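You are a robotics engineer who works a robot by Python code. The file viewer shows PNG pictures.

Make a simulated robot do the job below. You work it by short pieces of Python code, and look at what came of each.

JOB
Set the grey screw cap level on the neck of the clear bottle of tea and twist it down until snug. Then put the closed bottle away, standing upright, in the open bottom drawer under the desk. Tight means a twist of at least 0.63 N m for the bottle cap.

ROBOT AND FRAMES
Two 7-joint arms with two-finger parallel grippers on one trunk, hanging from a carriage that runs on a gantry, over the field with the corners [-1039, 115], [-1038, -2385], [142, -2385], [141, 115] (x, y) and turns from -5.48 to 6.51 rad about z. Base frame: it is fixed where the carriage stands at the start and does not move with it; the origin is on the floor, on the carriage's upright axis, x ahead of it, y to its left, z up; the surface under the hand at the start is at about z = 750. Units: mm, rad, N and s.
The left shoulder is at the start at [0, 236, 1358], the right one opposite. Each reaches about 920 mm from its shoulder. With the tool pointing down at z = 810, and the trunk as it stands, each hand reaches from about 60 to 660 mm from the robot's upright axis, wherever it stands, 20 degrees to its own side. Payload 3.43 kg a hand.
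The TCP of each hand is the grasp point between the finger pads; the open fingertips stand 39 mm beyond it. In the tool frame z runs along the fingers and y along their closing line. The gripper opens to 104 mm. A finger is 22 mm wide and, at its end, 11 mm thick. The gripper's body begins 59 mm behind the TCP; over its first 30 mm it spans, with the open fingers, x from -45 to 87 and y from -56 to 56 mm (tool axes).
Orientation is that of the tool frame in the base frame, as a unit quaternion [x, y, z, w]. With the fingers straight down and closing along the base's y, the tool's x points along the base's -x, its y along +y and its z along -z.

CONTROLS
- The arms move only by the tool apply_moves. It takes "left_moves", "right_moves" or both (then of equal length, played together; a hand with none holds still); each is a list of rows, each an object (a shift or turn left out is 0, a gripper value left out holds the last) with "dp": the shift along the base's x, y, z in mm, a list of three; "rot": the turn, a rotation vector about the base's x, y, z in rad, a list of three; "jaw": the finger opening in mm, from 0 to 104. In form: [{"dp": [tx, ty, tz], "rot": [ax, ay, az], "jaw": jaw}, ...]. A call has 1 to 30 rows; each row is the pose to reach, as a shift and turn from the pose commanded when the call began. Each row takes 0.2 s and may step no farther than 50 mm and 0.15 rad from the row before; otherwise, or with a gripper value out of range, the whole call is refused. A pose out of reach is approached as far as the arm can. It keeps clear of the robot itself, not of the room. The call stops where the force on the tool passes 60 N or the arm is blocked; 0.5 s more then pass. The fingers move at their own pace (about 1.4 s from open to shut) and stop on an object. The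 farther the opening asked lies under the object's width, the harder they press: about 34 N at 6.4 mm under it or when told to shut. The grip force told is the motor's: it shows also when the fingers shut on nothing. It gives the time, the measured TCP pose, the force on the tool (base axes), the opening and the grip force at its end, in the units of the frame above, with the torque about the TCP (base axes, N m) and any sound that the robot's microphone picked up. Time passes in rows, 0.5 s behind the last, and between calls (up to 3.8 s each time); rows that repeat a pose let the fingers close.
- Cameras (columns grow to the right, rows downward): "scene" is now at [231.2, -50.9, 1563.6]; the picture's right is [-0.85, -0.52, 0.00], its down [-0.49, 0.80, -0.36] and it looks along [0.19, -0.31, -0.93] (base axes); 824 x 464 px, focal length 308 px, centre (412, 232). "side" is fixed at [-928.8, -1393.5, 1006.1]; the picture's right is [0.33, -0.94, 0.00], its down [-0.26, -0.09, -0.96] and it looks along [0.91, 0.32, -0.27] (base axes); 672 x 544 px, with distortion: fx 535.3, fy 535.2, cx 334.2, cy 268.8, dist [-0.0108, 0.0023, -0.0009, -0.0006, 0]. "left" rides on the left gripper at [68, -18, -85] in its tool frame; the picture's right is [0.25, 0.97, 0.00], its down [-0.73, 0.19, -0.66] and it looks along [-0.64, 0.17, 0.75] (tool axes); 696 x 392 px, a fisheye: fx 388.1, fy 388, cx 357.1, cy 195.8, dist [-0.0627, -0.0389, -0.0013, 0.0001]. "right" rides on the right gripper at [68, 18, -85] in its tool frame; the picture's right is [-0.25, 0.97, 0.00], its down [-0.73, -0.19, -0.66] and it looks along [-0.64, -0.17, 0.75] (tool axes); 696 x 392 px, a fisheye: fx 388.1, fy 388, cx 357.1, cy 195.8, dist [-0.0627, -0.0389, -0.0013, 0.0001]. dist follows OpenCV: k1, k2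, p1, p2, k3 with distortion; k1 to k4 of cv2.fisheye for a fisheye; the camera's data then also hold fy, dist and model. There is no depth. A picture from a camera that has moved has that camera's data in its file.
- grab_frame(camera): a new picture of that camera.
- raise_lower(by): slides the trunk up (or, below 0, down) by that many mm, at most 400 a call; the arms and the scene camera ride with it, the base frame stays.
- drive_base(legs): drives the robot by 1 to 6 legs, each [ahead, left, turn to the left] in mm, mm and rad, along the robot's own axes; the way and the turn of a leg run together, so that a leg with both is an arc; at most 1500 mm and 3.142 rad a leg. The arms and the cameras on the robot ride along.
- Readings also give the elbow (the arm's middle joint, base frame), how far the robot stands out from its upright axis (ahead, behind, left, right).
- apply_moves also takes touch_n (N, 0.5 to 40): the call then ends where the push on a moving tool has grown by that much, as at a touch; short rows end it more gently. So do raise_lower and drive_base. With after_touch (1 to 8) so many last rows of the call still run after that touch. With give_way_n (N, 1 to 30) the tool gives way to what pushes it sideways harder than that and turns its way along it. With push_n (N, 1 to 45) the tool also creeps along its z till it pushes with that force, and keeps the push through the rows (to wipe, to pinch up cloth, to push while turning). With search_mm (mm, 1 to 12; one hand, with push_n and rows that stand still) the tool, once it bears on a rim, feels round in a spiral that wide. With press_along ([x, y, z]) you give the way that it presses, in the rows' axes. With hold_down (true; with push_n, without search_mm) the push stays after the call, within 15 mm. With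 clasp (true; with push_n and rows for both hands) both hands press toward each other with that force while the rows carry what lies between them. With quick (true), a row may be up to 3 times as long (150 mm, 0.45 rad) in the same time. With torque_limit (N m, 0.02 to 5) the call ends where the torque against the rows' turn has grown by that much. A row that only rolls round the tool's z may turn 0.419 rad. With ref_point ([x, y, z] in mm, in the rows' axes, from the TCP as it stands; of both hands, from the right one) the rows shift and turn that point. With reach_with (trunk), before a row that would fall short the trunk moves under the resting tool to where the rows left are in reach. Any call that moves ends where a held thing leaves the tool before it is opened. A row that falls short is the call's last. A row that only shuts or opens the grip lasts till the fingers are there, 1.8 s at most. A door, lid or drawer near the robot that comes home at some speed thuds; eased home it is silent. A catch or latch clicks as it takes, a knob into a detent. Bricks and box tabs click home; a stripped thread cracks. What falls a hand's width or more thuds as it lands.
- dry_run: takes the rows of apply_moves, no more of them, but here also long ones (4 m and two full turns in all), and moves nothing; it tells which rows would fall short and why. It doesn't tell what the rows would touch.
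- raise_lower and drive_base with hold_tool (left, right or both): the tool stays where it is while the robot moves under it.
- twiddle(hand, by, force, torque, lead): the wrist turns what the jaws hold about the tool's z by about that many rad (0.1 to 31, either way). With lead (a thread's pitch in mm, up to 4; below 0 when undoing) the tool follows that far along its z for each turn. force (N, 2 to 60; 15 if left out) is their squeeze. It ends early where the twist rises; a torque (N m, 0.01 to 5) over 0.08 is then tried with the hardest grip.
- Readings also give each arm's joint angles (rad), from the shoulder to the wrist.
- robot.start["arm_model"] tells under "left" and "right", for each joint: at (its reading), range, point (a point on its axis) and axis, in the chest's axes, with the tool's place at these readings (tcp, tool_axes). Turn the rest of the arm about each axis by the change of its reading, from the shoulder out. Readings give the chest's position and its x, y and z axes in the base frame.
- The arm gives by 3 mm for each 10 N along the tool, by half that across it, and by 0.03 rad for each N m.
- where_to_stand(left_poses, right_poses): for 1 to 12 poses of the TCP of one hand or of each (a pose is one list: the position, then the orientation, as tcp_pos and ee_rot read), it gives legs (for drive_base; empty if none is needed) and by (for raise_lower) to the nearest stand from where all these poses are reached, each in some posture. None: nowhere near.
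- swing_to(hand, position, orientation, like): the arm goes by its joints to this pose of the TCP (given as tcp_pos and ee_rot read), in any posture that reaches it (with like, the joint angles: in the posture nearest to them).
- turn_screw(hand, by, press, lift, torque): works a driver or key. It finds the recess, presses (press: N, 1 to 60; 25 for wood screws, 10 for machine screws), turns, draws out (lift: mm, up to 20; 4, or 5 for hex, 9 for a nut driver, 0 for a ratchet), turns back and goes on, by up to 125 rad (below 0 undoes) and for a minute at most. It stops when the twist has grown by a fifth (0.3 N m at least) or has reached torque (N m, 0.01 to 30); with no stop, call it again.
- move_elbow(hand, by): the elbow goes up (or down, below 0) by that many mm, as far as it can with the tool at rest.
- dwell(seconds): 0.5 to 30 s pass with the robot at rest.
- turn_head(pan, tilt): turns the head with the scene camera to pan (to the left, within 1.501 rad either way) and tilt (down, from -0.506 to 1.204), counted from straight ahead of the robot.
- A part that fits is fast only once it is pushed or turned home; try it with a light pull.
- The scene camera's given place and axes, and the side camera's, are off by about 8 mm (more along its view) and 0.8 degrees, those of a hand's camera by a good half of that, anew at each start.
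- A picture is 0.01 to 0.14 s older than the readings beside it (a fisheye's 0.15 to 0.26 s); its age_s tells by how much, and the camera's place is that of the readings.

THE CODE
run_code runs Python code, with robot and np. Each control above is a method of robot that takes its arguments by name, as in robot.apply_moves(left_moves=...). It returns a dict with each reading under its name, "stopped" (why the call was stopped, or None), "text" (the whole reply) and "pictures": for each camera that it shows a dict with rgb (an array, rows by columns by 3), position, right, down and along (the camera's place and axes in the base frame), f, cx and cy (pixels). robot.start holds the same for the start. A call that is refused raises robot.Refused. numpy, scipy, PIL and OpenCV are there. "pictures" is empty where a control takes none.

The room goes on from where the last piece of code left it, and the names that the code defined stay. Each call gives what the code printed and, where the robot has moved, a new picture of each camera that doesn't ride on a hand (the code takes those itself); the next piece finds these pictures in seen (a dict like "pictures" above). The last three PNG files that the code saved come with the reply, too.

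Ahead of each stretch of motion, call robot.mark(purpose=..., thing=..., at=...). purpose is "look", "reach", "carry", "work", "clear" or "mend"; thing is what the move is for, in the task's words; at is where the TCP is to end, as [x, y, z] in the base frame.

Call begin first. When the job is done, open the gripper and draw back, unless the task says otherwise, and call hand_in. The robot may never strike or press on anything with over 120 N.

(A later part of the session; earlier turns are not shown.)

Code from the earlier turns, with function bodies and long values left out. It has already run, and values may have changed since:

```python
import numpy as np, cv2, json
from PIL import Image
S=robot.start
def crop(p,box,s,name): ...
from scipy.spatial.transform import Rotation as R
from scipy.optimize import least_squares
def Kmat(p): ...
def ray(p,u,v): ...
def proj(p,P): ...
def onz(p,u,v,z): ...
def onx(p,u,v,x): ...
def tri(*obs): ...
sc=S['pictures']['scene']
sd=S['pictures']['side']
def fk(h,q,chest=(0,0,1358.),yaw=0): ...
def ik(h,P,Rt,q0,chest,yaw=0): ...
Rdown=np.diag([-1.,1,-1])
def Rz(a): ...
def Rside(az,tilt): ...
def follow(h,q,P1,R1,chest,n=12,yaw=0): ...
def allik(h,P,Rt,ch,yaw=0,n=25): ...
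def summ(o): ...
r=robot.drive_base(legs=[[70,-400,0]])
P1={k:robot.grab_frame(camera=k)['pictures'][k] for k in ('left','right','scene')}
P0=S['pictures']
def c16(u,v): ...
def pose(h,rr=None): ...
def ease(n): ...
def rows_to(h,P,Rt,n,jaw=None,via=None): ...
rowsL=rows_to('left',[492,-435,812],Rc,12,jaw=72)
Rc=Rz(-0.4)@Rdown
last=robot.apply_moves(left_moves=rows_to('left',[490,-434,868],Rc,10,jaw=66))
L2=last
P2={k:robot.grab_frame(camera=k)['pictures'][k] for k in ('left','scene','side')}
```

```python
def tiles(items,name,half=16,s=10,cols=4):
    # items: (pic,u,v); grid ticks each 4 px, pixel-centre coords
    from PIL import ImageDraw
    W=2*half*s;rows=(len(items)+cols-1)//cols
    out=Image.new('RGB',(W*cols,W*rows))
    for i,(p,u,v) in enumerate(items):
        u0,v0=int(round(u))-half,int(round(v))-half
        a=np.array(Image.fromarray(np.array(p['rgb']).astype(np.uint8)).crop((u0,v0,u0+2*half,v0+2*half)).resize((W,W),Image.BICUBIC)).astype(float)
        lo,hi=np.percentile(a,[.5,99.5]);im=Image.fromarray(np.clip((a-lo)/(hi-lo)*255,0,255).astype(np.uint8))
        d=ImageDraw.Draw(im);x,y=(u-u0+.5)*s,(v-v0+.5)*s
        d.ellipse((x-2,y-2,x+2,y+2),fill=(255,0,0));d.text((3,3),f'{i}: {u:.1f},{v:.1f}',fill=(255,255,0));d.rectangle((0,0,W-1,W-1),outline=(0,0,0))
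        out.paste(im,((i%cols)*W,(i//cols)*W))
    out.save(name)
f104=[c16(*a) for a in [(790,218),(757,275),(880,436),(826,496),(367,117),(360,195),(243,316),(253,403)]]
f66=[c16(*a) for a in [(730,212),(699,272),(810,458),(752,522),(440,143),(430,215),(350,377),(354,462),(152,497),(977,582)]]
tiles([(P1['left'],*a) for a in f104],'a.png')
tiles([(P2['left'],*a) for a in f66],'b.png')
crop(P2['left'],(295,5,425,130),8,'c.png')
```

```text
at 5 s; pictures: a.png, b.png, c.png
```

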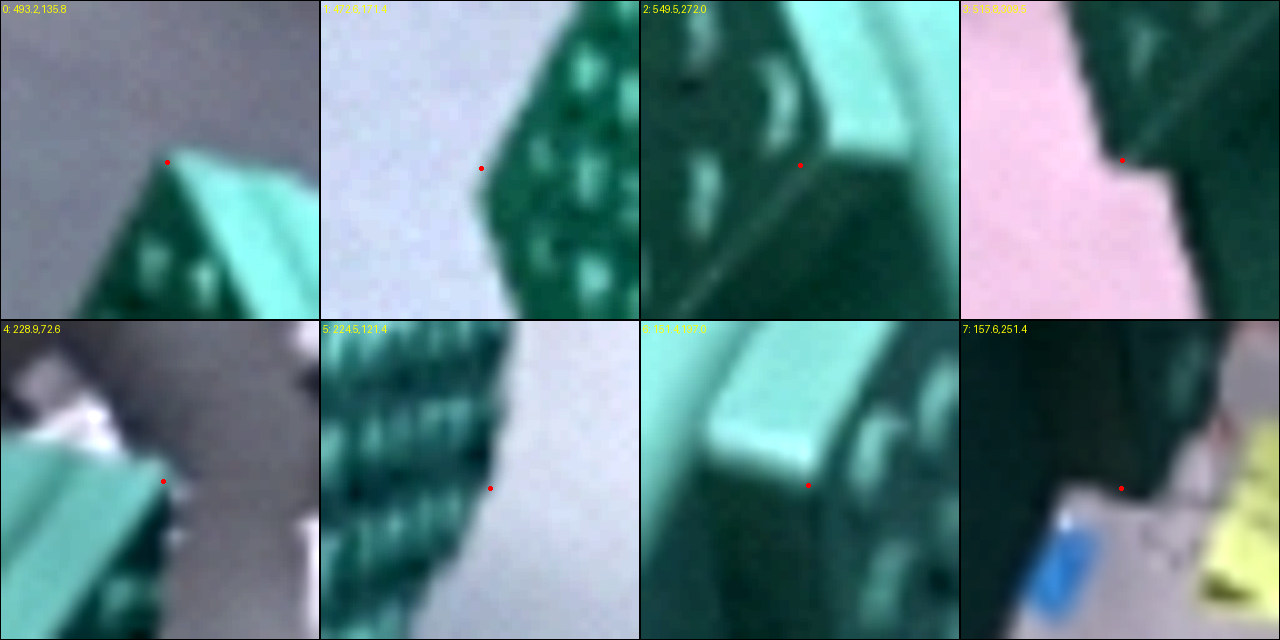

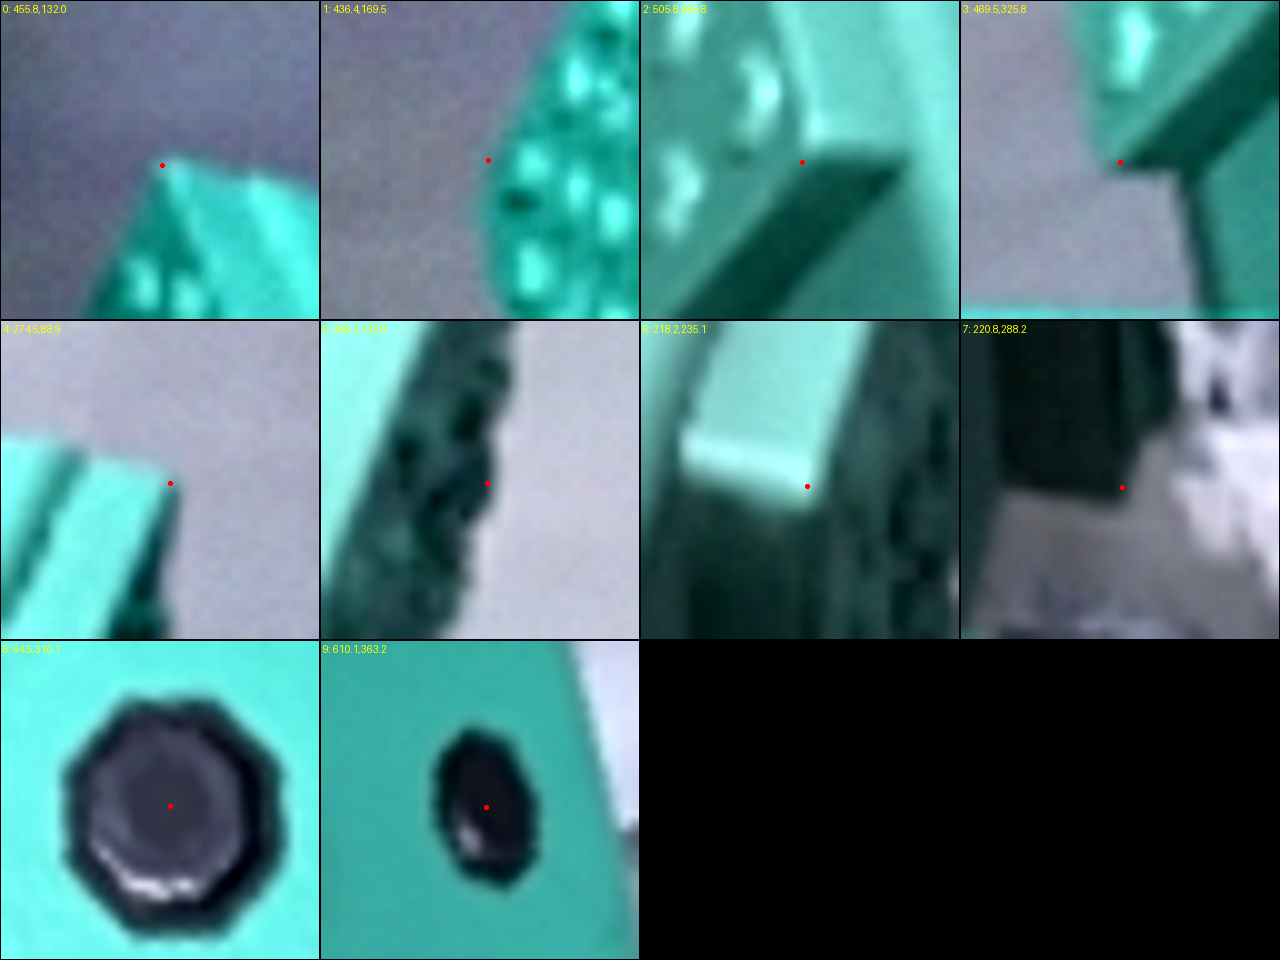

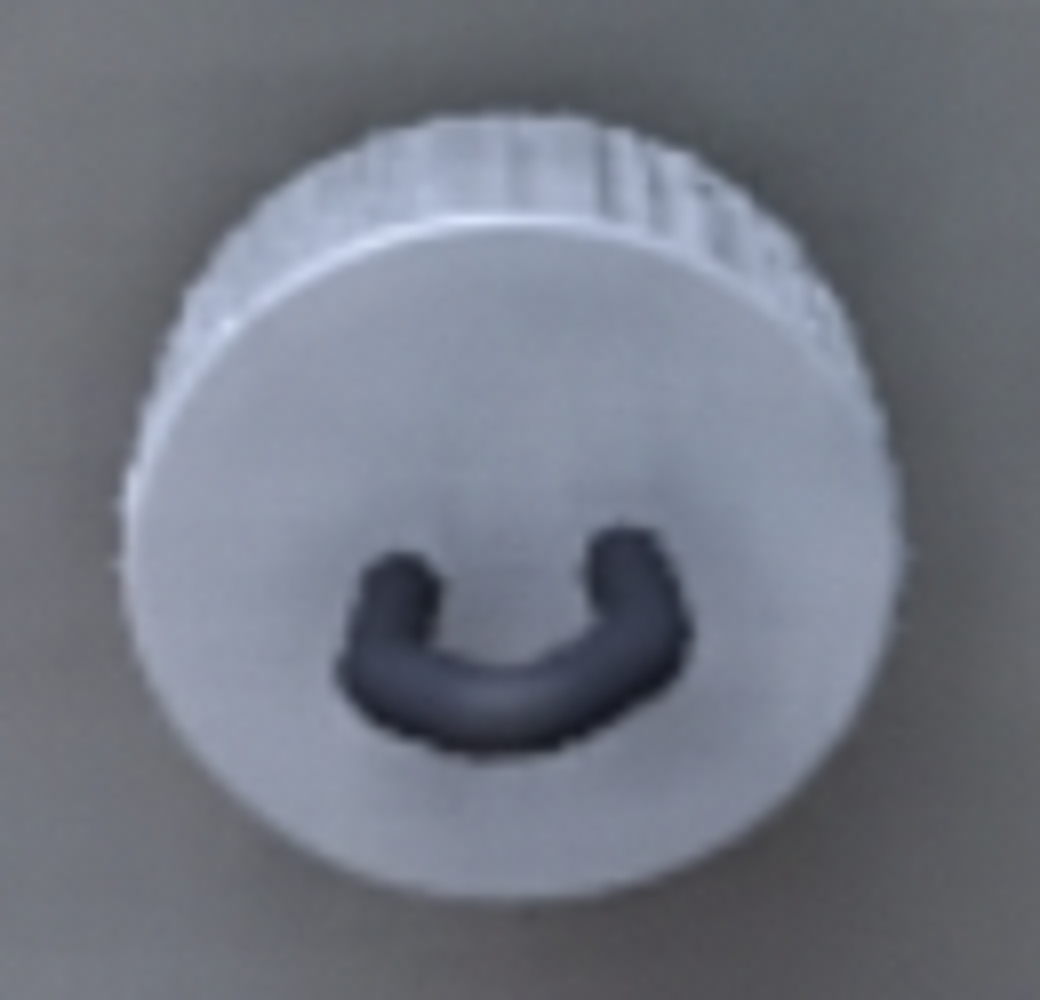

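```python
def toolcam(p,rr,h):
    P,Rt=pose(h,rr);q=dict(p)
    q['position']=Rt.T@(np.array(p['position'])-P)
    for k in('right','down','along'):q[k]=Rt.T@np.array(p[k])
    return q
for p,rr in((P0['left'],S),(P1['left'],r),(P2['left'],L2)):
    t=toolcam(p,rr,'left');print(t['position'],np.round([t['right'],t['down'],t['along']],4).tolist())
def adj(p,x):
    A=np.array([p['right'],p['down'],p['along']]).T;q=dict(p)
    q['position']=np.array(p['position'])+A@x[:3];B=A@R.from_rotvec(x[3:6]).as_matrix()
    q['right'],q['down'],q['along']=B.T;return q
TL=toolcam(P2['left'],L2,'left');TL['position']=np.array([68,-18,-85.])
obsL=[(0,1,1,0,493.2,134.3),(0,-1,1,0,471.6,174.0),(0,1,1,1,552.0,270.6),(0,-1,1,1,514.2,310.0),(0,1,-1,0,229.3,70.8),(0,1,-1,1,151.9,196.5),(0,-1,-1,1,161,253),
(1,1,1,0,455.9,130.8),(1,-1,1,0,434.6,173.5),(1,1,1,1,506.2,284.6),(1,-1,1,1,467.6,326.6),(1,1,-1,0,275.2,87.8),(1,1,-1,1,218.6,237),(1,-1,-1,1,220.8,290)]
def fres(x):
    c=adj(TL,x[:6]);w,dl,z0,z1,L,sx,sy,sz=x[6:14];res=[]
    for k,a,b,e,u,v in obsL:
        res+=list((proj(c,[a*w,b*((104.1,66.1)[k]/2+dl),(z0,z1)[k]-e*L])[0]-[u,v])/0.8)
    res+=list((proj(c,[[sx,-sy,sz],[sx,sy,sz]])-[[94.8,311],[610,363.2]]).ravel()/.5)
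    return np.r_[res,x[:3]/3,x[3:6]/.006,(z0-39)/1,(w-10.5)/1,dl/1.5]
sol=least_squares(fres,np.r_[np.zeros(6),11,0,39,39,60,22,48,-65],x_scale='jac')
print(sol.x[:3],sol.x[3:6]*1000,sol.x[6:]);print(sol.fun);print(np.sqrt(np.diag(np.linalg.inv(sol.jac.T@sol.jac))))
xL=sol.x[:6].copy()
rim=[(295+a/8-.5,5+b/8-.5) for a,b in [(515,213),(230,322),(125,540),(200,762),(350,868),(515,901),(700,857),(850,715),(905,550),(830,360),(700,258),(370,240)]]
def circ(p,pts,z):
    Q=np.array([onz(p,u,v,z)[:2] for u,v in pts]);A=np.c_[2*Q,np.ones(len(Q))];s=np.linalg.lstsq(A,(Q**2).sum(1),rcond=None)[0]
    rr=np.sqrt(s[2]+s[0]**2+s[1]**2);return np.r_[s[:2],z,2*rr,np.std(np.linalg.norm(Q-s[:2],axis=1))]
for z in (765,770,775,780): print(circ(P2['left'],rim,z),circ(adj(P2['left'],xL),rim,z),circ(adj(TL,xL),rim,864.3-z))
print('neck L',tri((adj(P0['left'],xL),*c16(134,183)),(adj(P1['left'],xL),*c16(704,195))))
Pp,Rr=pose('left')
print(proj(sd,[Pp+Rr@[0,38,39],Pp+Rr@[0,-38,39],Pp+Rr@[22,-56,-59],[490,-434,775],[490,-434,750]])*8-[140*8-4,110*8-4])
```

```text
[ 65.27 -17.3  -85.67] [[0.2523, 0.9676, -0.0009], [-0.7282, 0.1893, -0.6587], [-0.6372, 0.1669, 0.7523]]
[ 65.94 -17.77 -86.6 ] [[0.2505, 0.9681, -0.0001], [-0.7292, 0.1886, -0.6577], [-0.6368, 0.1648, 0.7533]]
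[ 66.18 -18.52 -86.44] [[0.255, 0.9669, 0.0006], [-0.7275, 0.1923, -0.6587], [-0.637, 0.1674, 0.7524]]
[-1.54 -1.8  -5.57] [-3.78  2.59 -5.79] [ 10.46   0.64  39.33  32.41  69.23  24.51  46.5  -68.01]
[-0.22  0.11  0.77 -1.02  0.16 -0.62  0.09  0.5   0.51  0.47 -0.79 -0.19
 -0.42  0.11 -0.41  0.6   0.7   0.04 -0.27 -0.21 -0.48 -0.14  0.04  0.25
  0.86 -0.44 -0.4   0.78 -0.02  0.05 -0.02 -0.08 -0.51 -0.6  -1.86 -0.63
  0.43 -0.97  0.33 -0.04  0.42]
[0.35 0.77 1.21 0.   0.   0.   0.12 0.31 0.95 0.97 0.58 0.45 0.49 1.2 ]
[ 501.27 -436.12  765.     50.04    0.19] [ 498.24 -437.08  765.     50.98    0.19] [-6.41  0.83 99.3  50.62  0.18]
[ 499.14 -435.81  770.     48.69    0.18] [ 496.09 -436.77  770.     49.63    0.18] [-4.3   0.26 94.3  49.27  0.17]
[ 497.02 -435.5   775.     47.35    0.18] [ 493.94 -436.45  775.     48.28    0.18] [-2.2  -0.32 89.3  47.92  0.17]
[ 494.89 -435.18  780.     46.      0.17] [ 491.8  -436.14  780.     46.93    0.17] [-0.09 -0.9  84.3  46.57  0.16]
neck L (array([ 636.76, -339.38,  938.52]), [0.531649297883808, 0.5316492978838929])
[[349.22 550.84]
 [461.41 564.6 ]
 [419.42 302.73]
 [414.16 688.73]
 [418.82 753.07]]
at 5 s; pictures: none, as the robot has not moved
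```

```python
def rel(dp,n,rot=(0,0,0),jaw=None):
    out=[]
    for s in ease(n):
        d={'dp':(np.array(dp,float)*s).tolist(),'rot':(np.array(rot,float)*s).tolist()}
        if jaw is not None:d['jaw']=jaw
        out.append(d)
    return out
def show(rr,hs=('left','right')):
    print('t',rr['t'],'stopped',rr['stopped'])
    for h in hs: print(h,*[rr[h+k] for k in('_tcp_pos','_ee_rot','_contact_force','_ft_torque','_width','_grasp_force','_joint angles')])
    for l in rr['text'].split('\n'):
        if not l.startswith(('left_','right_','t:','chest axes','head','stands','robot x')):print('  ',l)
def grab(*ks): return {k:robot.grab_frame(camera=k)['pictures'][k] for k in ks}
robot.mark(purpose="reach",thing="grey screw cap",at=[491.6,-434.7,787])
last=robot.apply_moves(left_moves=rel([1.4,-1.0,-77],5));show(last,['left']);L3=last
P3=grab('left','side')
crop(P3['left'],(200,60,520,330),4,'left.png');crop(P3['side'],(160,160,230,230),10,'b.png')
```

```text
t 6.8 stopped None
left [491.6, -434.2, 790.2] [0.2, 0.98, -0.002, -0.001] [0.0, 0.0, 0.5] [0.0, -0.02, -0.02] 66.1 0.1 [-0.569, 0.024, 0.579, 0.852, 2.604, 1.754, 2.759]
   left joints allow a turn about the tool's z of: [5.76, -0.175]
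   trunk travel left (down, up): [-372.0, 268.0]
   chest position: [72.2, -403.7, 1358.5]
at 7 s; pictures: scene, side, left.png, b.png
```

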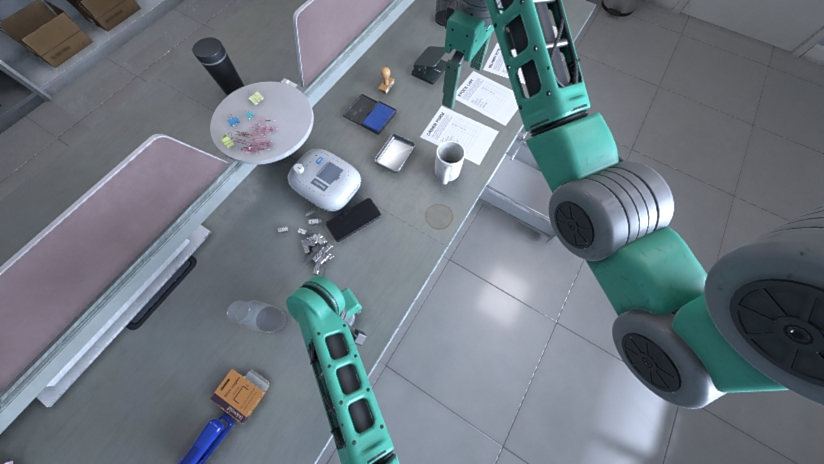

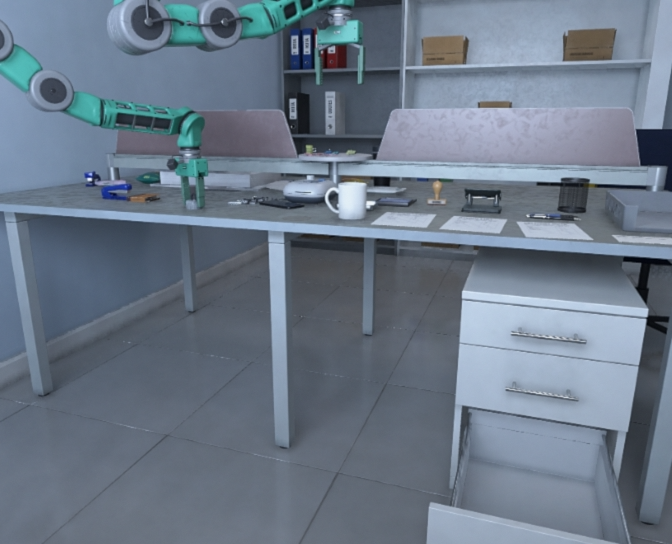

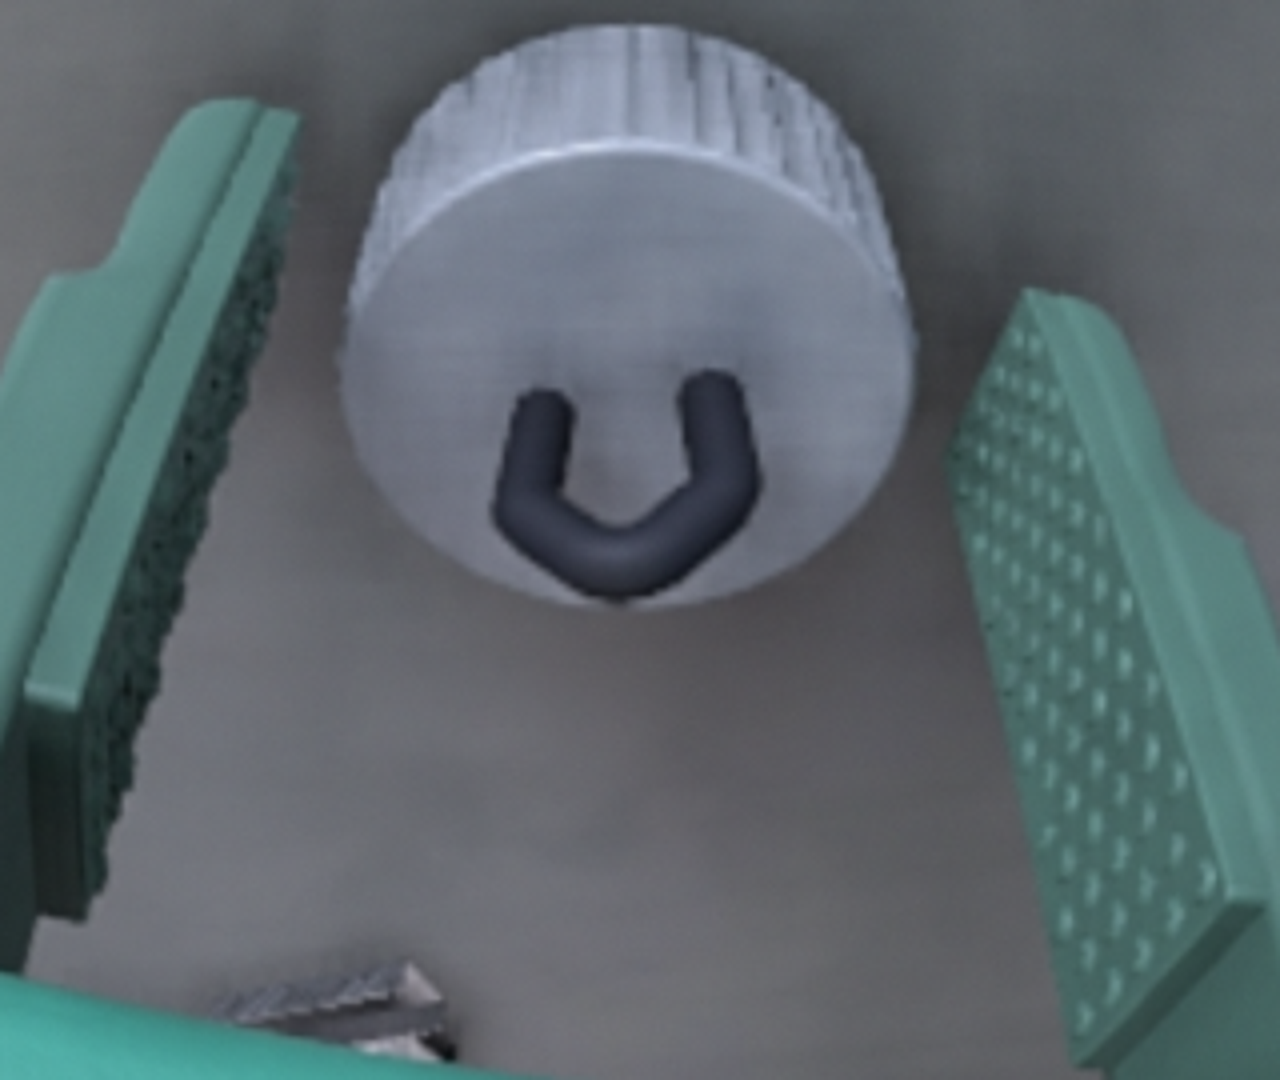

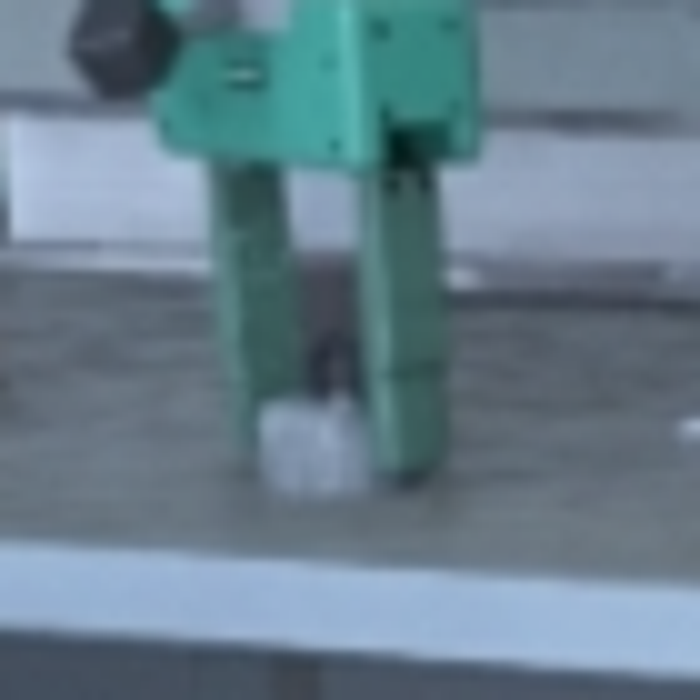

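```python
rim3=[(200+a/4-.5,60+b/4-.5) for a,b in [(630,139),(500,166),(400,240),(343,370),(385,490),(480,572),(680,606),(780,570),(870,488),(914,355),(860,238),(760,166)]]
CL=adj(TL,xL)
for zt in (9,11,13,15,17): print(circ(CL,rim3,zt),circ(CL,rim,zt+75.5))
bot3=[(200+a/4-.5,60+b/4-.5) for a,b in [(630,24),(540,38),(460,82),(400,150),(720,40),(800,88),(858,155)]]
for zt in (36,38,40,42,44): print(circ(CL,bot3,zt))
for zt in (36,38,40,42): print(zt,[round(float(np.linalg.norm(onz(CL,u,v,zt)[:2]-circ(CL,rim3,13)[:2])),1) for u,v in bot3])
```

```text
[ 4.43 -2.78  9.   44.29  0.24] [-0.18 -0.87 84.5  46.62  0.16]
[ 3.03 -2.41 11.   45.2   0.25] [-1.02 -0.64 86.5  47.16  0.16]
[ 1.63 -2.04 13.   46.11  0.25] [-1.86 -0.41 88.5  47.7   0.17]
[ 0.22 -1.67 15.   47.03  0.26] [-2.7  -0.18 90.5  48.24  0.17]
[-1.18 -1.3  17.   47.94  0.26] [-3.54  0.05 92.5  48.78  0.17]
[ 1.35 -2.17 36.   46.48  0.12]
[ 0.21 -1.87 38.   47.23  0.12]
[-0.94 -1.57 40.   47.98  0.12]
[-2.09 -1.27 42.   48.73  0.12]
[-3.23 -0.97 44.   49.48  0.12]
36 [23.1, 23.1, 23.1, 23.3, 23.0, 22.7, 23.1]
38 [22.3, 22.4, 22.5, 23.2, 22.3, 22.2, 22.9]
40 [21.5, 21.7, 22.1, 23.1, 21.5, 21.7, 22.8]
42 [20.7, 21.0, 21.6, 23.0, 20.8, 21.2, 22.8]
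at 7 s; pictures: none, as the robot has not moved
```

```python
print(P2['left']['position'],P3['left']['position'],P3['left']['position']-P2['left']['position'])
g=robot.grab_frame(camera='left');print(g['text']);print(g['pictures']['left']['position'])
for rr in (L2,L3):
    print(fk('left',np.array(rr['left_joint angles']),np.array(rr['chest position']),0.0072)[0],rr['left_tcp_pos'])
tc=[toolcam(p,rr,'left') for p,rr in((P0['left'],S),(P1['left'],r),(P2['left'],L2),(P3['left'],L3))]
print([t['position'] for t in tc],CL['position'])
# correction relative to the camera data as given
Tm=dict(tc[0]);Tm['position']=np.mean([t['position'] for t in tc],0)
A=R.from_matrix([np.array([t['right'],t['down'],t['along']]).T for t in tc]).mean().as_matrix();Tm['right'],Tm['down'],Tm['along']=A.T
B=np.array([CL['right'],CL['down'],CL['along']]).T
xLg=np.r_[A.T@(CL['position']-Tm['position']),R.from_matrix(A.T@B).as_rotvec()];print(xLg[:3],xLg[3:]*1000)
for z in (768,770,772,774,776): print(circ(adj(P2['left'],xLg),rim,z),circ(adj(P3['left'],xLg),rim3,z))
print('neck L',tri((adj(P0['left'],xLg),*c16(134,183)),(adj(P1['left'],xLg),*c16(704,195))))
crop(P3['left'],(0,0,696,392),1.6,'left.png')
```

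```text
[ 422.3 -424.5  950.9] [ 423.5 -422.1  877.5] [  1.2   2.4 -73.4]
taken
[ 423.5 -422.1  877.5]
[ 489.2  -434.1   863.63] [490.2, -433.7, 864.3]
[ 489.64 -432.6   789.74] [491.6, -434.2, 790.2]
[array([ 65.27, -17.3 , -85.67]), array([ 65.94, -17.77, -86.6 ]), array([ 66.18, -18.52, -86.44]), array([ 67.5 , -15.93, -87.15])] [ 72.46 -20.76 -88.01]
[-1.69 -4.17 -5.7 ] [-4.24  3.15 -7.88]
[ 494.53 -436.73  768.     49.79    0.18] [ 495.7  -434.54  768.     50.56    0.28]
[ 493.67 -436.6   770.     49.25    0.18] [ 494.27 -434.33  770.     49.65    0.27]
[ 492.81 -436.48  772.     48.71    0.18] [ 492.84 -434.12  772.     48.74    0.27]
[ 491.96 -436.35  774.     48.17    0.18] [ 491.42 -433.91  774.     47.83    0.26]
[ 491.1  -436.23  776.     47.63    0.17] [ 489.99 -433.7   776.     46.92    0.26]
neck L (array([ 635.36, -339.87,  937.23]), [0.9675700285893866, 0.9675700285895689])
at 7 s; pictures: left.png
```

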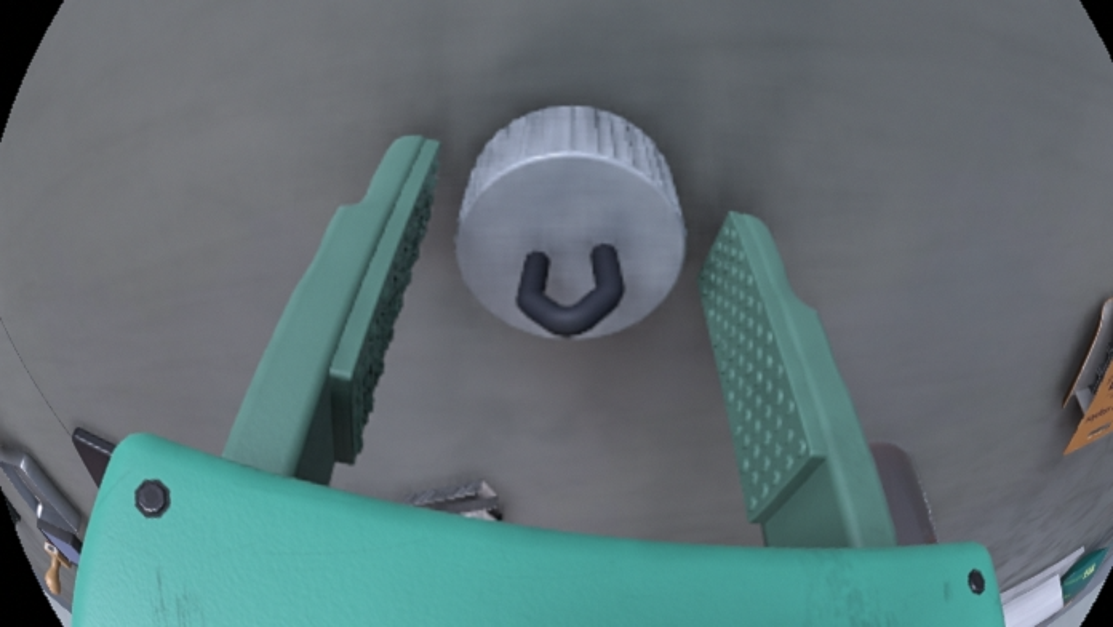

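```python
d=[1.5,-1.5,-6]
last=robot.apply_moves(left_moves=[{'dp':d,'jaw':58},{'dp':d,'jaw':58},{'dp':d,'jaw':38},{'dp':d,'jaw':38}]);show(last,['left']);L4=last
P4=grab('left','side')
crop(P4['left'],(200,60,520,330),4,'left.png');crop(P4['side'],(160,160,230,230),10,'b.png')
```

```text
t 8.4 stopped None
left [492.7, -434.4, 785.2] [0.2, 0.98, -0.002, -0.001] [-0.7, -0.3, -0.2] [0.0, 0.0, 0.03] 48.5 32.7 [-0.569, 0.052, 0.557, 0.829, 2.615, 1.73, 2.772]
   left joints allow a turn about the tool's z of: [5.76, -0.175]
   trunk travel left (down, up): [-372.0, 268.0]
   chest position: [72.2, -403.7, 1358.4]
at 8 s; pictures: scene, side, left.png, b.png
```

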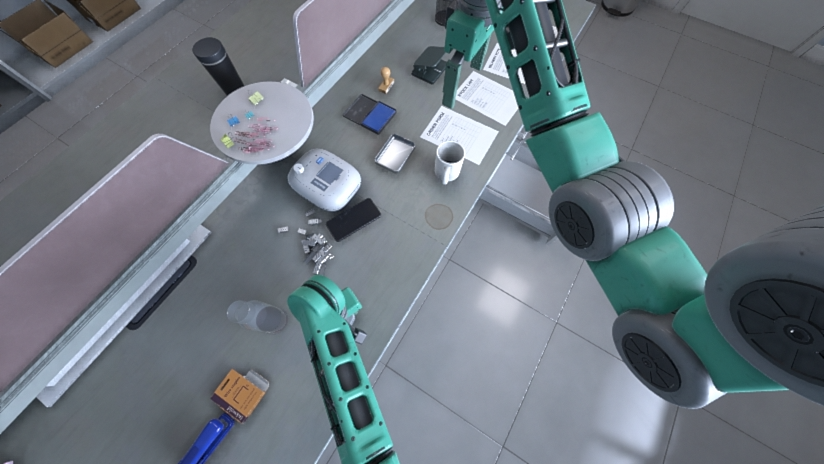

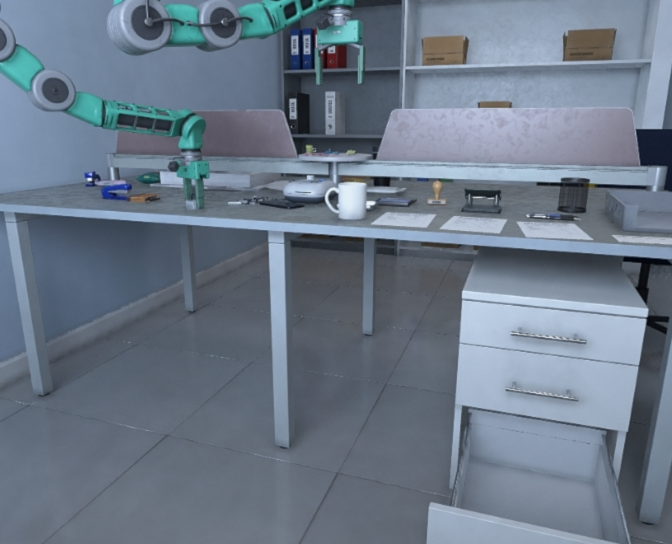

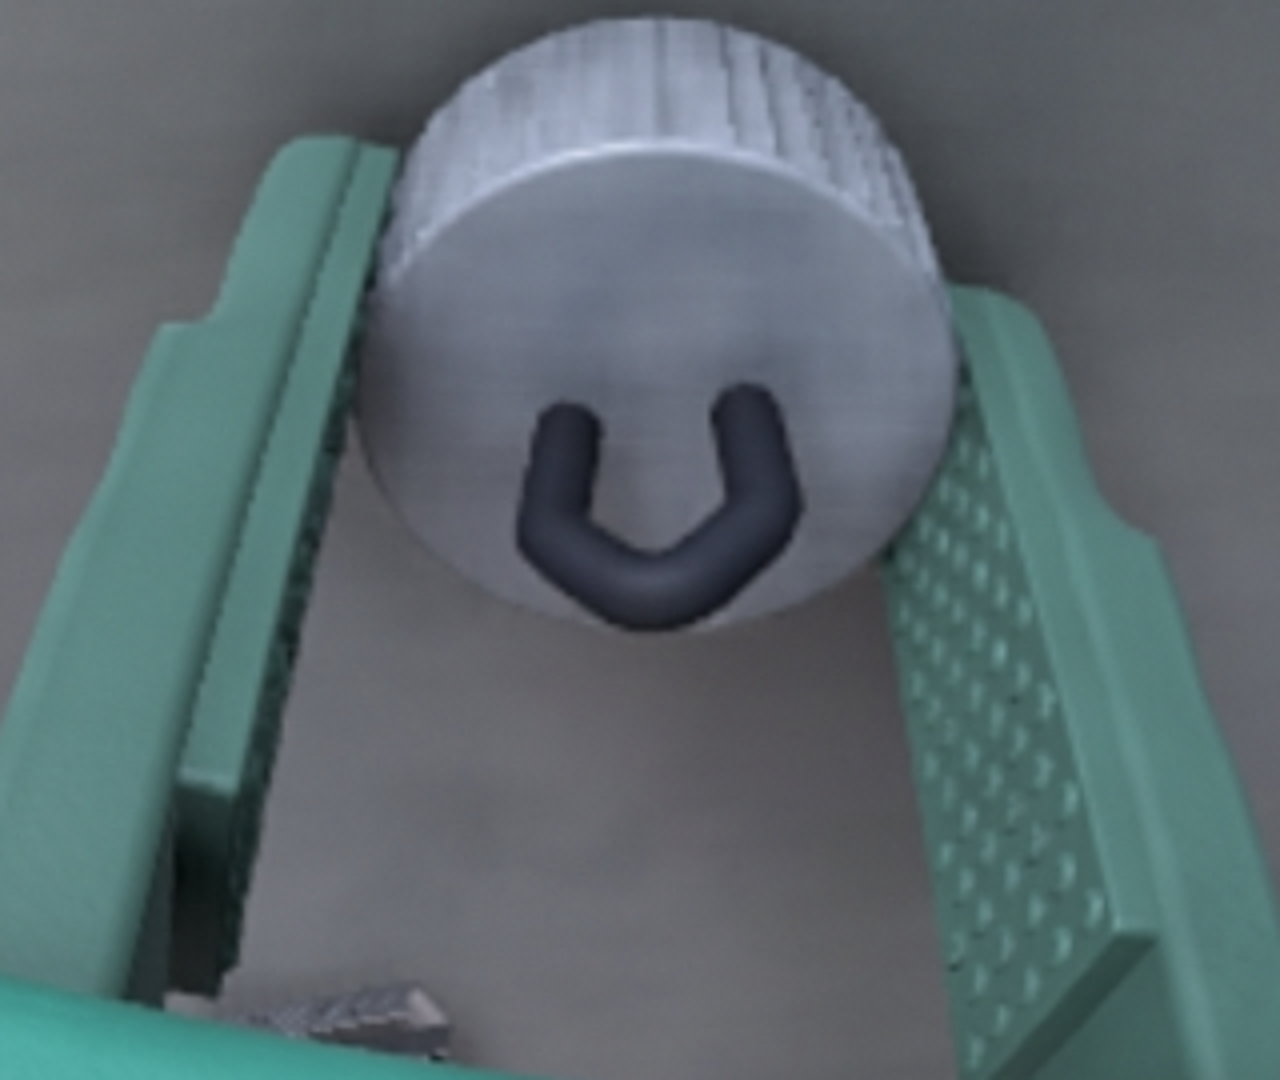

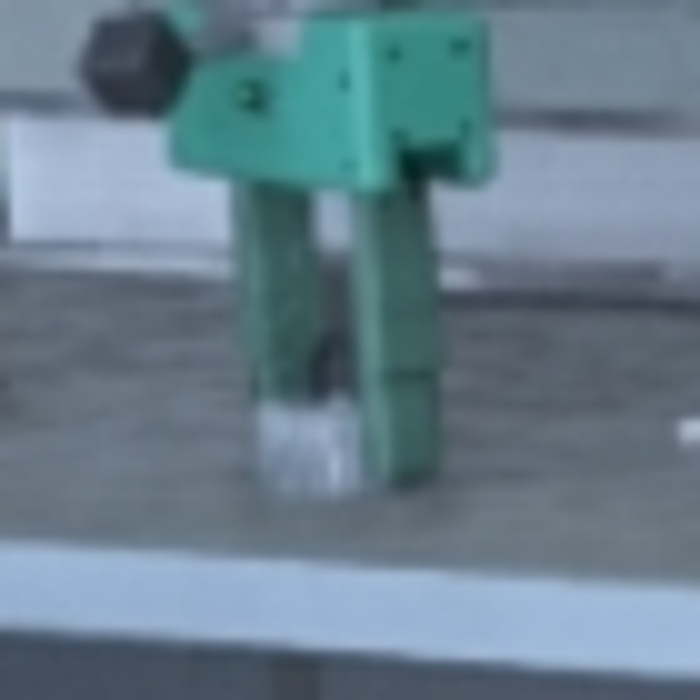

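```python
rim4=[(200+a/4-.5,60+b/4-.5) for a,b in [(660,138),(530,164),(420,240),(356,385),(400,515),(500,598),(720,630),(820,594),(912,508),(959,370),(900,240),(790,164)]]
for zt in (9,11,13,15): print(circ(CL,rim4,zt))
Bxy=np.array([636.5,-339.5])
Rg=Rside(np.radians(55),np.radians(18))@Rz(np.pi)
Pg=np.r_[Bxy,825]-8*Rg[:,2];Ppre=Pg-90*Rg[:,2]
ch=np.array(last['chest position']);q0=np.array(last['right_joint angles'])
qp,e=ik('right',Ppre,Rg,np.array([-.1,-.1,.5,1.0,1.85,-.9,1.4]),ch,.0072);print(qp,e)
qg,e=ik('right',Pg,Rg,qp,ch,.0072);print(qg,e)
n=28
p0,r0=pose('right');pf0,rf0,_=fk('right',q0,ch,.0072)
rowsR=[];prev=None
ss=np.arange(1,n+1)/n;ss=.85*ss+.15*(3*ss**2-2*ss**3)
for s in ss:
    p,rm,_=fk('right',q0+(qp-q0)*s,ch,.0072)
    rowsR.append({'dp':(p-pf0).tolist(),'rot':R.from_matrix(rm@rf0.T).as_rotvec().tolist(),'jaw':90})
    if prev is not None: print(p,rm[:,2],round(np.linalg.norm(p-prev[0]),1),round(R.from_matrix(rm@prev[1].T).magnitude(),3))
    prev=(p,rm)
print(R.from_matrix(Rg@r0.T).magnitude())
```

```text
[ 3.48 -0.16  9.   47.47  0.25]
[ 2.05  0.26 11.   48.45  0.26]
[ 0.63  0.69 13.   49.43  0.26]
[-0.79  1.11 15.   50.41  0.27]
[-0.14 -0.26  0.56  0.99  1.64 -0.91  1.74] 0.004426975722493037
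[-0.27  0.11  0.35  0.72  1.75 -0.75  1.54] 0.007074338904123614
[ 477.23 -939.51 1120.19] [-0.09 -0.18 -0.98] 16.4 0.125
[ 479.4  -951.59 1110.88] [-0.12 -0.28 -0.95] 15.4 0.129
[ 484.09 -963.26 1103.43] [-0.14 -0.38 -0.91] 14.6 0.133
[ 491.59 -973.96 1097.76] [-0.14 -0.48 -0.87] 14.2 0.137
[ 502.1  -983.06 1093.71] [-0.12 -0.58 -0.81] 14.5 0.141
[ 515.66 -989.88 1091.03] [-0.09 -0.66 -0.74] 15.4 0.144
[ 532.2  -993.77 1089.38] [-0.04 -0.74 -0.67] 17.1 0.147
[ 551.47 -994.06 1088.39] [ 0.03 -0.8  -0.59] 19.3 0.15
[ 573.03 -990.18 1087.62] [ 0.11 -0.85 -0.52] 21.9 0.152
[ 596.31 -981.65 1086.61] [ 0.21 -0.87 -0.44] 24.8 0.154
[ 620.57 -968.15 1084.92] [ 0.31 -0.88 -0.37] 27.8 0.156
[ 644.99 -949.49 1082.14] [ 0.42 -0.86 -0.3 ] 30.9 0.158
[ 668.63 -925.71 1077.89] [ 0.53 -0.81 -0.24] 33.8 0.159
[ 690.55 -897.03 1071.86] [ 0.64 -0.75 -0.18] 36.6 0.16
[ 709.82 -863.86 1063.87] [ 0.74 -0.66 -0.14] 39.2 0.161
[ 725.57 -826.82 1053.78] [ 0.82 -0.56 -0.11] 41.5 0.161
[ 737.05 -786.68 1041.59] [ 0.9  -0.43 -0.09] 43.5 0.161
[ 743.68 -744.32 1027.38] [ 0.95 -0.3  -0.08] 45.2 0.161
[ 745.05 -700.73 1011.34] [ 0.98 -0.16 -0.08] 46.5 0.16
[ 740.96 -656.92  993.71] [ 1.   -0.01 -0.09] 47.4 0.159
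[ 731.42 -613.89  974.81] [ 0.99  0.13 -0.11] 48.0 0.157
[ 716.65 -572.56  955.01] [ 0.95  0.27 -0.14] 48.1 0.155
[ 697.05 -533.79  934.67] [ 0.9   0.4  -0.17] 48.0 0.152
[ 673.17 -498.28  914.18] [ 0.83  0.52 -0.2 ] 47.4 0.149
[ 645.69 -466.56  893.91] [ 0.75  0.62 -0.24] 46.6 0.146
[ 615.38 -439.02  874.18] [ 0.65  0.71 -0.27] 45.5 0.142
[ 583.04 -415.85  855.28] [ 0.55  0.78 -0.31] 44.0 0.138
2.3805426187312597
at 8 s; pictures: none, as the robot has not moved
```

```python
for az,tilt in ((20,35),(12,32),(5,30),(10,38),(0,25)):
    Rg=Rside(np.radians(az),np.radians(tilt))
    Pg=np.r_[Bxy,832]-8*Rg[:,2];Ppre=Pg-90*Rg[:,2]
    q1,e1=follow('right',q0,Ppre,Rg,ch,yaw=.0072);q2,e2=follow('right',q1,Pg,Rg,ch,n=4,yaw=.0072)
    rows=rows_to('right',Ppre,Rg,18);p0,_=pose('right')
    rows+=[{'dp':(Ppre+(Pg-Ppre)*s-p0).tolist(),'rot':rows[-1]['rot']} for s in(.33,.66,1)]
    print(az,tilt,q1,round(e1,1),q2,round(e2,1),fk('right',q2,ch,.0072)[2][5]);print(robot.dry_run(right_moves=rows)['text'])
```

```text
20 35 [-0.49  0.03 -0.23  1.85  2.86  0.84  3.  ] 34.6 [-0.48  0.27 -0.23  1.48  2.86  0.75  3.  ] 46.3 [ 482.23 -424.23  987.73]
right hand would fall short: row 12, 13, 14, 15, 16, 17, 18, 19, 20, 21 (row 12: the arm would meet the other arm; short by 17.0 mm and 0.035 rad; the last pose is in reach with the trunk moved by -150.0 mm; with reach_with the robot looks for a place from which the rows are in reach)
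12 32 [-0.48  0.02 -0.23  1.86  2.86  0.84  3.  ] 79.9 [-0.45  0.25 -0.23  1.51  2.86  0.76  3.  ] 84.3 [ 484.13 -435.84  992.95]
right hand would fall short: row 12, 13, 14, 15, 16, 17, 18, 19, 20, 21 (row 12: the arm would meet the other arm; short by 29.0 mm and 0.052 rad; the last pose is in reach with the trunk moved by -200.0 mm; with reach_with the robot looks for a place from which the rows are in reach)
5 30 [-0.46  0.02 -0.23  1.86  2.86  0.85  3.  ] 118.4 [-0.43  0.25 -0.23  1.54  2.86  0.77  3.  ] 117.6 [ 486.46 -445.61  997.32]
right hand would fall short: row 12, 13, 14, 15, 16, 17, 18, 19, 20, 21 (row 12: the arm would meet the other arm; short by 39.0 mm and 0.07 rad; the last pose is in reach with the trunk moved by -200.0 mm; with reach_with the robot looks for a place from which the rows are in reach)
10 38 [-0.49  0.09 -0.23  1.86  2.76  1.07  3.  ] 78.1 [-0.45  0.29 -0.23  1.49  2.86  0.86  3.  ] 81.0 [ 496.14 -433.11 1000.56]
right hand would fall short: row 12, 13, 14, 15, 16, 17, 18, 19, 20, 21 (row 12: the arm would meet the other arm; short by 32.0 mm and 0.052 rad; the last pose is in reach with the trunk moved by -150.0 mm; with reach_with the robot looks for a place from which the rows are in reach)
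0 25 [-0.46  0.01 -0.23  1.87  2.86  0.79  3.  ] 153.0 [-0.42  0.22 -0.23  1.56  2.86  0.71  3.  ] 148.2 [ 482.34 -455.14  995.9 ]
right hand would fall short: row 11, 12, 13, 14, 15, 16, 17, 18, 19, 20, 21 (row 11: the arm would meet the other arm; short by 7.0 mm and 0.017 rad; the last pose is in reach with the trunk moved by -200.0 mm; with reach_with the robot looks for a place from which the rows are in reach)
at 8 s; pictures: scene, side
```

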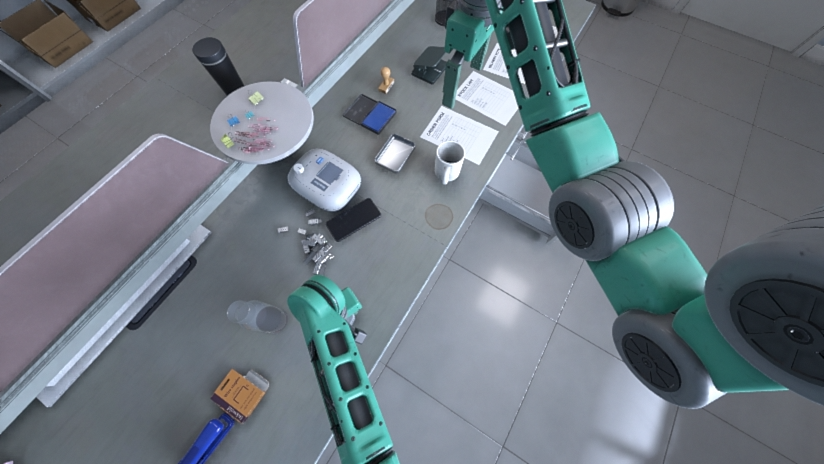

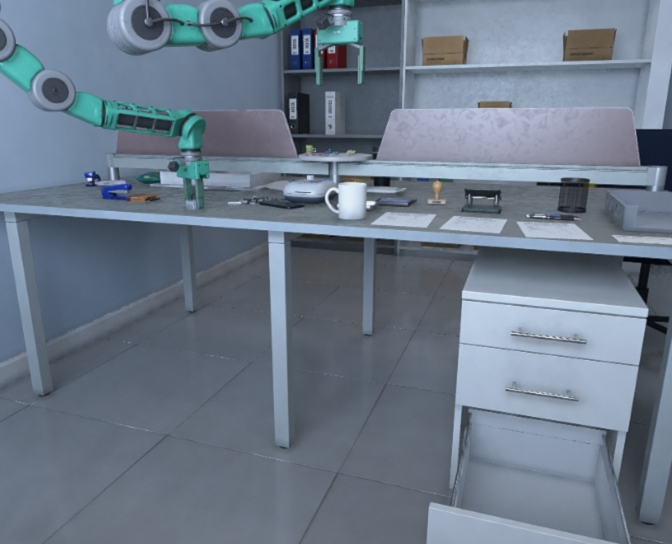

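```python
ql=np.array(last['left_joint angles'])
for dz in (-160,-200,-240):
    c2=ch+[0,0,dz];print(dz)
    for az,tilt in ((24,35),(28,35),(28,40),(35,38),(20,35)):
        Rg=Rside(np.radians(az),np.radians(tilt))
        Pg=np.r_[Bxy,825]-8*Rg[:,2];Ppre=Pg-90*np.r_[np.cos(np.radians(az)),np.sin(np.radians(az)),-.3]
        q1,e1=follow('right',q0,Ppre,Rg,c2,n=6,yaw=.0072);q2,e2=follow('right',q1,Pg,Rg,c2,n=2,yaw=.0072)
        print('  ',az,tilt,q1,round(e1,1),q2,round(e2,1),fk('right',q2,c2,.0072)[2][3])
    qa,e=ik('left',*fk('left',ql,ch,.0072)[:2],ql,c2,.0072);print('  L',qa,e,fk('left',qa,c2,.0072)[2][3])
    qb,e=follow('left',qa,np.r_[Bxy,1030],Rz(.5)@Rdown,c2,n=6,yaw=.0072);print('  L',qb,e,fk('left',qb,c2,.0072)[2][3])
    qc,e=follow('left',qb,np.r_[Bxy,955],Rz(.5)@Rdown,c2,n=3,yaw=.0072);print('  L',qc,e,fk('left',qc,c2,.0072)[2][3])
print('mug',tri((P1['scene'],451,152),(P0['right'],*c16(150,243))),tri((P1['scene'],451,152),(sd,352,184)))
```

```text
-160
   24 35 [-0.54 -0.44  0.62  1.71  2.72  1.09  2.99] 0.0 [-0.51 -0.06  0.42  1.46  2.77  1.    3.  ] 0.0 [ 144.69 -599.29  898.66]
   28 35 [-0.48 -0.45  0.63  1.7   2.85  1.08  2.85] 0.0 [-0.48  0.06  0.16  1.62  2.86  1.03  2.87] 0.1 [ 146.73 -600.74  887.84]
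   28 40 [-0.48 -0.42  0.66  1.67  2.8   1.23  2.81] 0.0 [-0.48 -0.09  0.57  1.34  2.84  1.11  2.84] 0.0 [ 156.   -595.82  911.25]
   35 38 [-0.44  0.06 -0.23  2.17  2.86  1.33  2.62] 16.1 [-0.48  0.3  -0.23  1.83  2.86  1.19  2.71] 20.2 [ 158.68 -594.94  885.1 ]
   20 35 [-0.56  0.03 -0.22  2.17  2.62  1.24  3.  ] 11.1 [-0.51  0.27 -0.23  1.83  2.71  1.1   3.  ] 13.9 [ 149.78 -596.19  882.65]
  L [-0.57 -0.13  0.96  0.95  2.35  2.23  2.51] 0.005533959994600523 [ 175.39 -233.84  956.36]
  L [-0.3   0.52  1.11  0.42  1.9   2.81  2.69] 0.0020899368223708564 [ 299.76 -237.35 1105.34]
  L [-0.3   0.42  0.93  0.64  2.05  2.63  2.85] 0.0014521825867086187 [ 292.4  -235.12 1051.69]
-200
   24 35 [-0.54 -0.42  0.65  1.76  2.69  1.21  2.94] 0.0 [-0.51 -0.11  0.56  1.44  2.74  1.1   2.96] 0.0 [ 149.48 -596.55  868.88]
   28 35 [-0.48 -0.43  0.66  1.76  2.81  1.2   2.81] 0.0 [-0.48 -0.12  0.58  1.43  2.85  1.09  2.85] 0.0 [ 149.92 -599.06  869.65]
   28 40 [-0.48 -0.39  0.69  1.72  2.76  1.35  2.76] 0.0 [-0.48 -0.08  0.6   1.4   2.8   1.23  2.81] 0.0 [ 162.31 -592.45  875.68]
   35 38 [-0.42  0.1  -0.22  2.23  2.86  1.45  2.56] 7.2 [-0.46  0.33 -0.23  1.89  2.86  1.3   2.65] 12.5 [ 167.84 -592.02  848.16]
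   20 35 [-0.59 -0.03 -0.03  2.13  2.55  1.34  3.  ] 0.2 [-0.53  0.3  -0.23  1.9   2.64  1.2   3.  ] 4.5 [ 156.21 -590.52  845.11]
  L [-0.57 -0.16  1.09  0.91  2.28  2.34  2.44] 0.0072645978519101685 [ 178.25 -235.64  932.93]
  L [-0.3   0.61  1.19  0.25  1.84  2.86  2.64] 0.002582930340365256 [ 301.67 -237.94 1100.38]
  L [-0.3   0.46  1.04  0.52  1.97  2.72  2.77] 0.0014222539935685305 [ 296.33 -236.31 1039.79]
-240
   24 35 [-0.54 -0.38  0.67  1.8   2.65  1.34  2.88] 0.0 [-0.51 -0.09  0.59  1.49  2.71  1.21  2.91] 0.0 [ 157.96 -591.71  833.76]
   28 35 [-0.48 -0.4   0.69  1.8   2.76  1.33  2.77] 0.0 [-0.48 -0.1   0.61  1.48  2.81  1.21  2.81] 0.0 [ 158.47 -594.49  834.52]
   28 40 [-0.48 -0.35  0.72  1.76  2.71  1.48  2.71] 0.0 [-0.48 -0.05  0.63  1.44  2.76  1.34  2.76] 0.0 [ 171.45 -587.57  841.43]
   35 38 [-0.4  -0.11  0.28  2.01  2.86  1.53  2.52] 0.1 [-0.45  0.37 -0.23  1.94  2.86  1.41  2.6 ] 4.2 [ 179.47 -588.33  812.52]
   20 35 [-0.59 -0.37  0.66  1.8   2.54  1.37  2.99] 0.0 [-0.54 -0.04  0.5   1.54  2.61  1.25  3.  ] 0.0 [ 159.57 -587.62  829.1 ]
  L [-0.57 -0.18  1.25  0.82  2.21  2.43  2.37] 0.009159288230576913 [ 181.39 -237.62  914.59]
  L [-0.3   0.75  1.25  0.07  1.84  2.86  2.64] 0.0032095848138995486 [ 301.67 -237.94 1100.38]
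  L [-0.3   0.53  1.17  0.33  1.95  2.75  2.75] 0.0013667353075415825 [ 297.4  -236.64 1036.76]
mug (array([ 490.16, -971.31,  816.13]), [3.049108681899903, 3.0491086819000515]) (array([ 487.89, -956.49,  832.63]), [2.4410513772577462, 2.441051377257792])
at 8 s; pictures: none, as the robot has not moved
```

```python
Rn=Rz(.45)@Rdown
rows=rows_to('left',np.r_[Bxy,1030],Rn,12,via=[497,-431,1030])
dr=robot.dry_run(left_moves=rows)['text'];print(dr)
if dr.startswith('every'):
    robot.mark(purpose="carry",thing="grey screw cap",at=[636.5,-339.5,1030])
    last=robot.apply_moves(left_moves=rows);show(last,['left']);L5=last
    P5=grab('left','side','scene')
    crop(P5['left'],(220,0,500,240),4,'left.png');crop(P5['side'],(150,90,230,220),8,'b.png')
```

```text
every row is in reach
t 11.3 stopped None
left [637.4, -344.6, 1027.3] [-0.224, 0.975, 0.003, 0.002] [0.0, -0.6, 0.3] [0.0, -0.01, -0.02] 48.5 32.5 [-0.311, 0.365, 0.77, 0.719, 2.253, 2.356, 3.014]
   left joints allow a turn about the tool's z of: [6.109, 0.0]
   trunk travel left (down, up): [-372.0, 268.0]
   chest position: [73.2, -404.1, 1359.0]
at 11 s; pictures: scene, side, left.png, b.png
```

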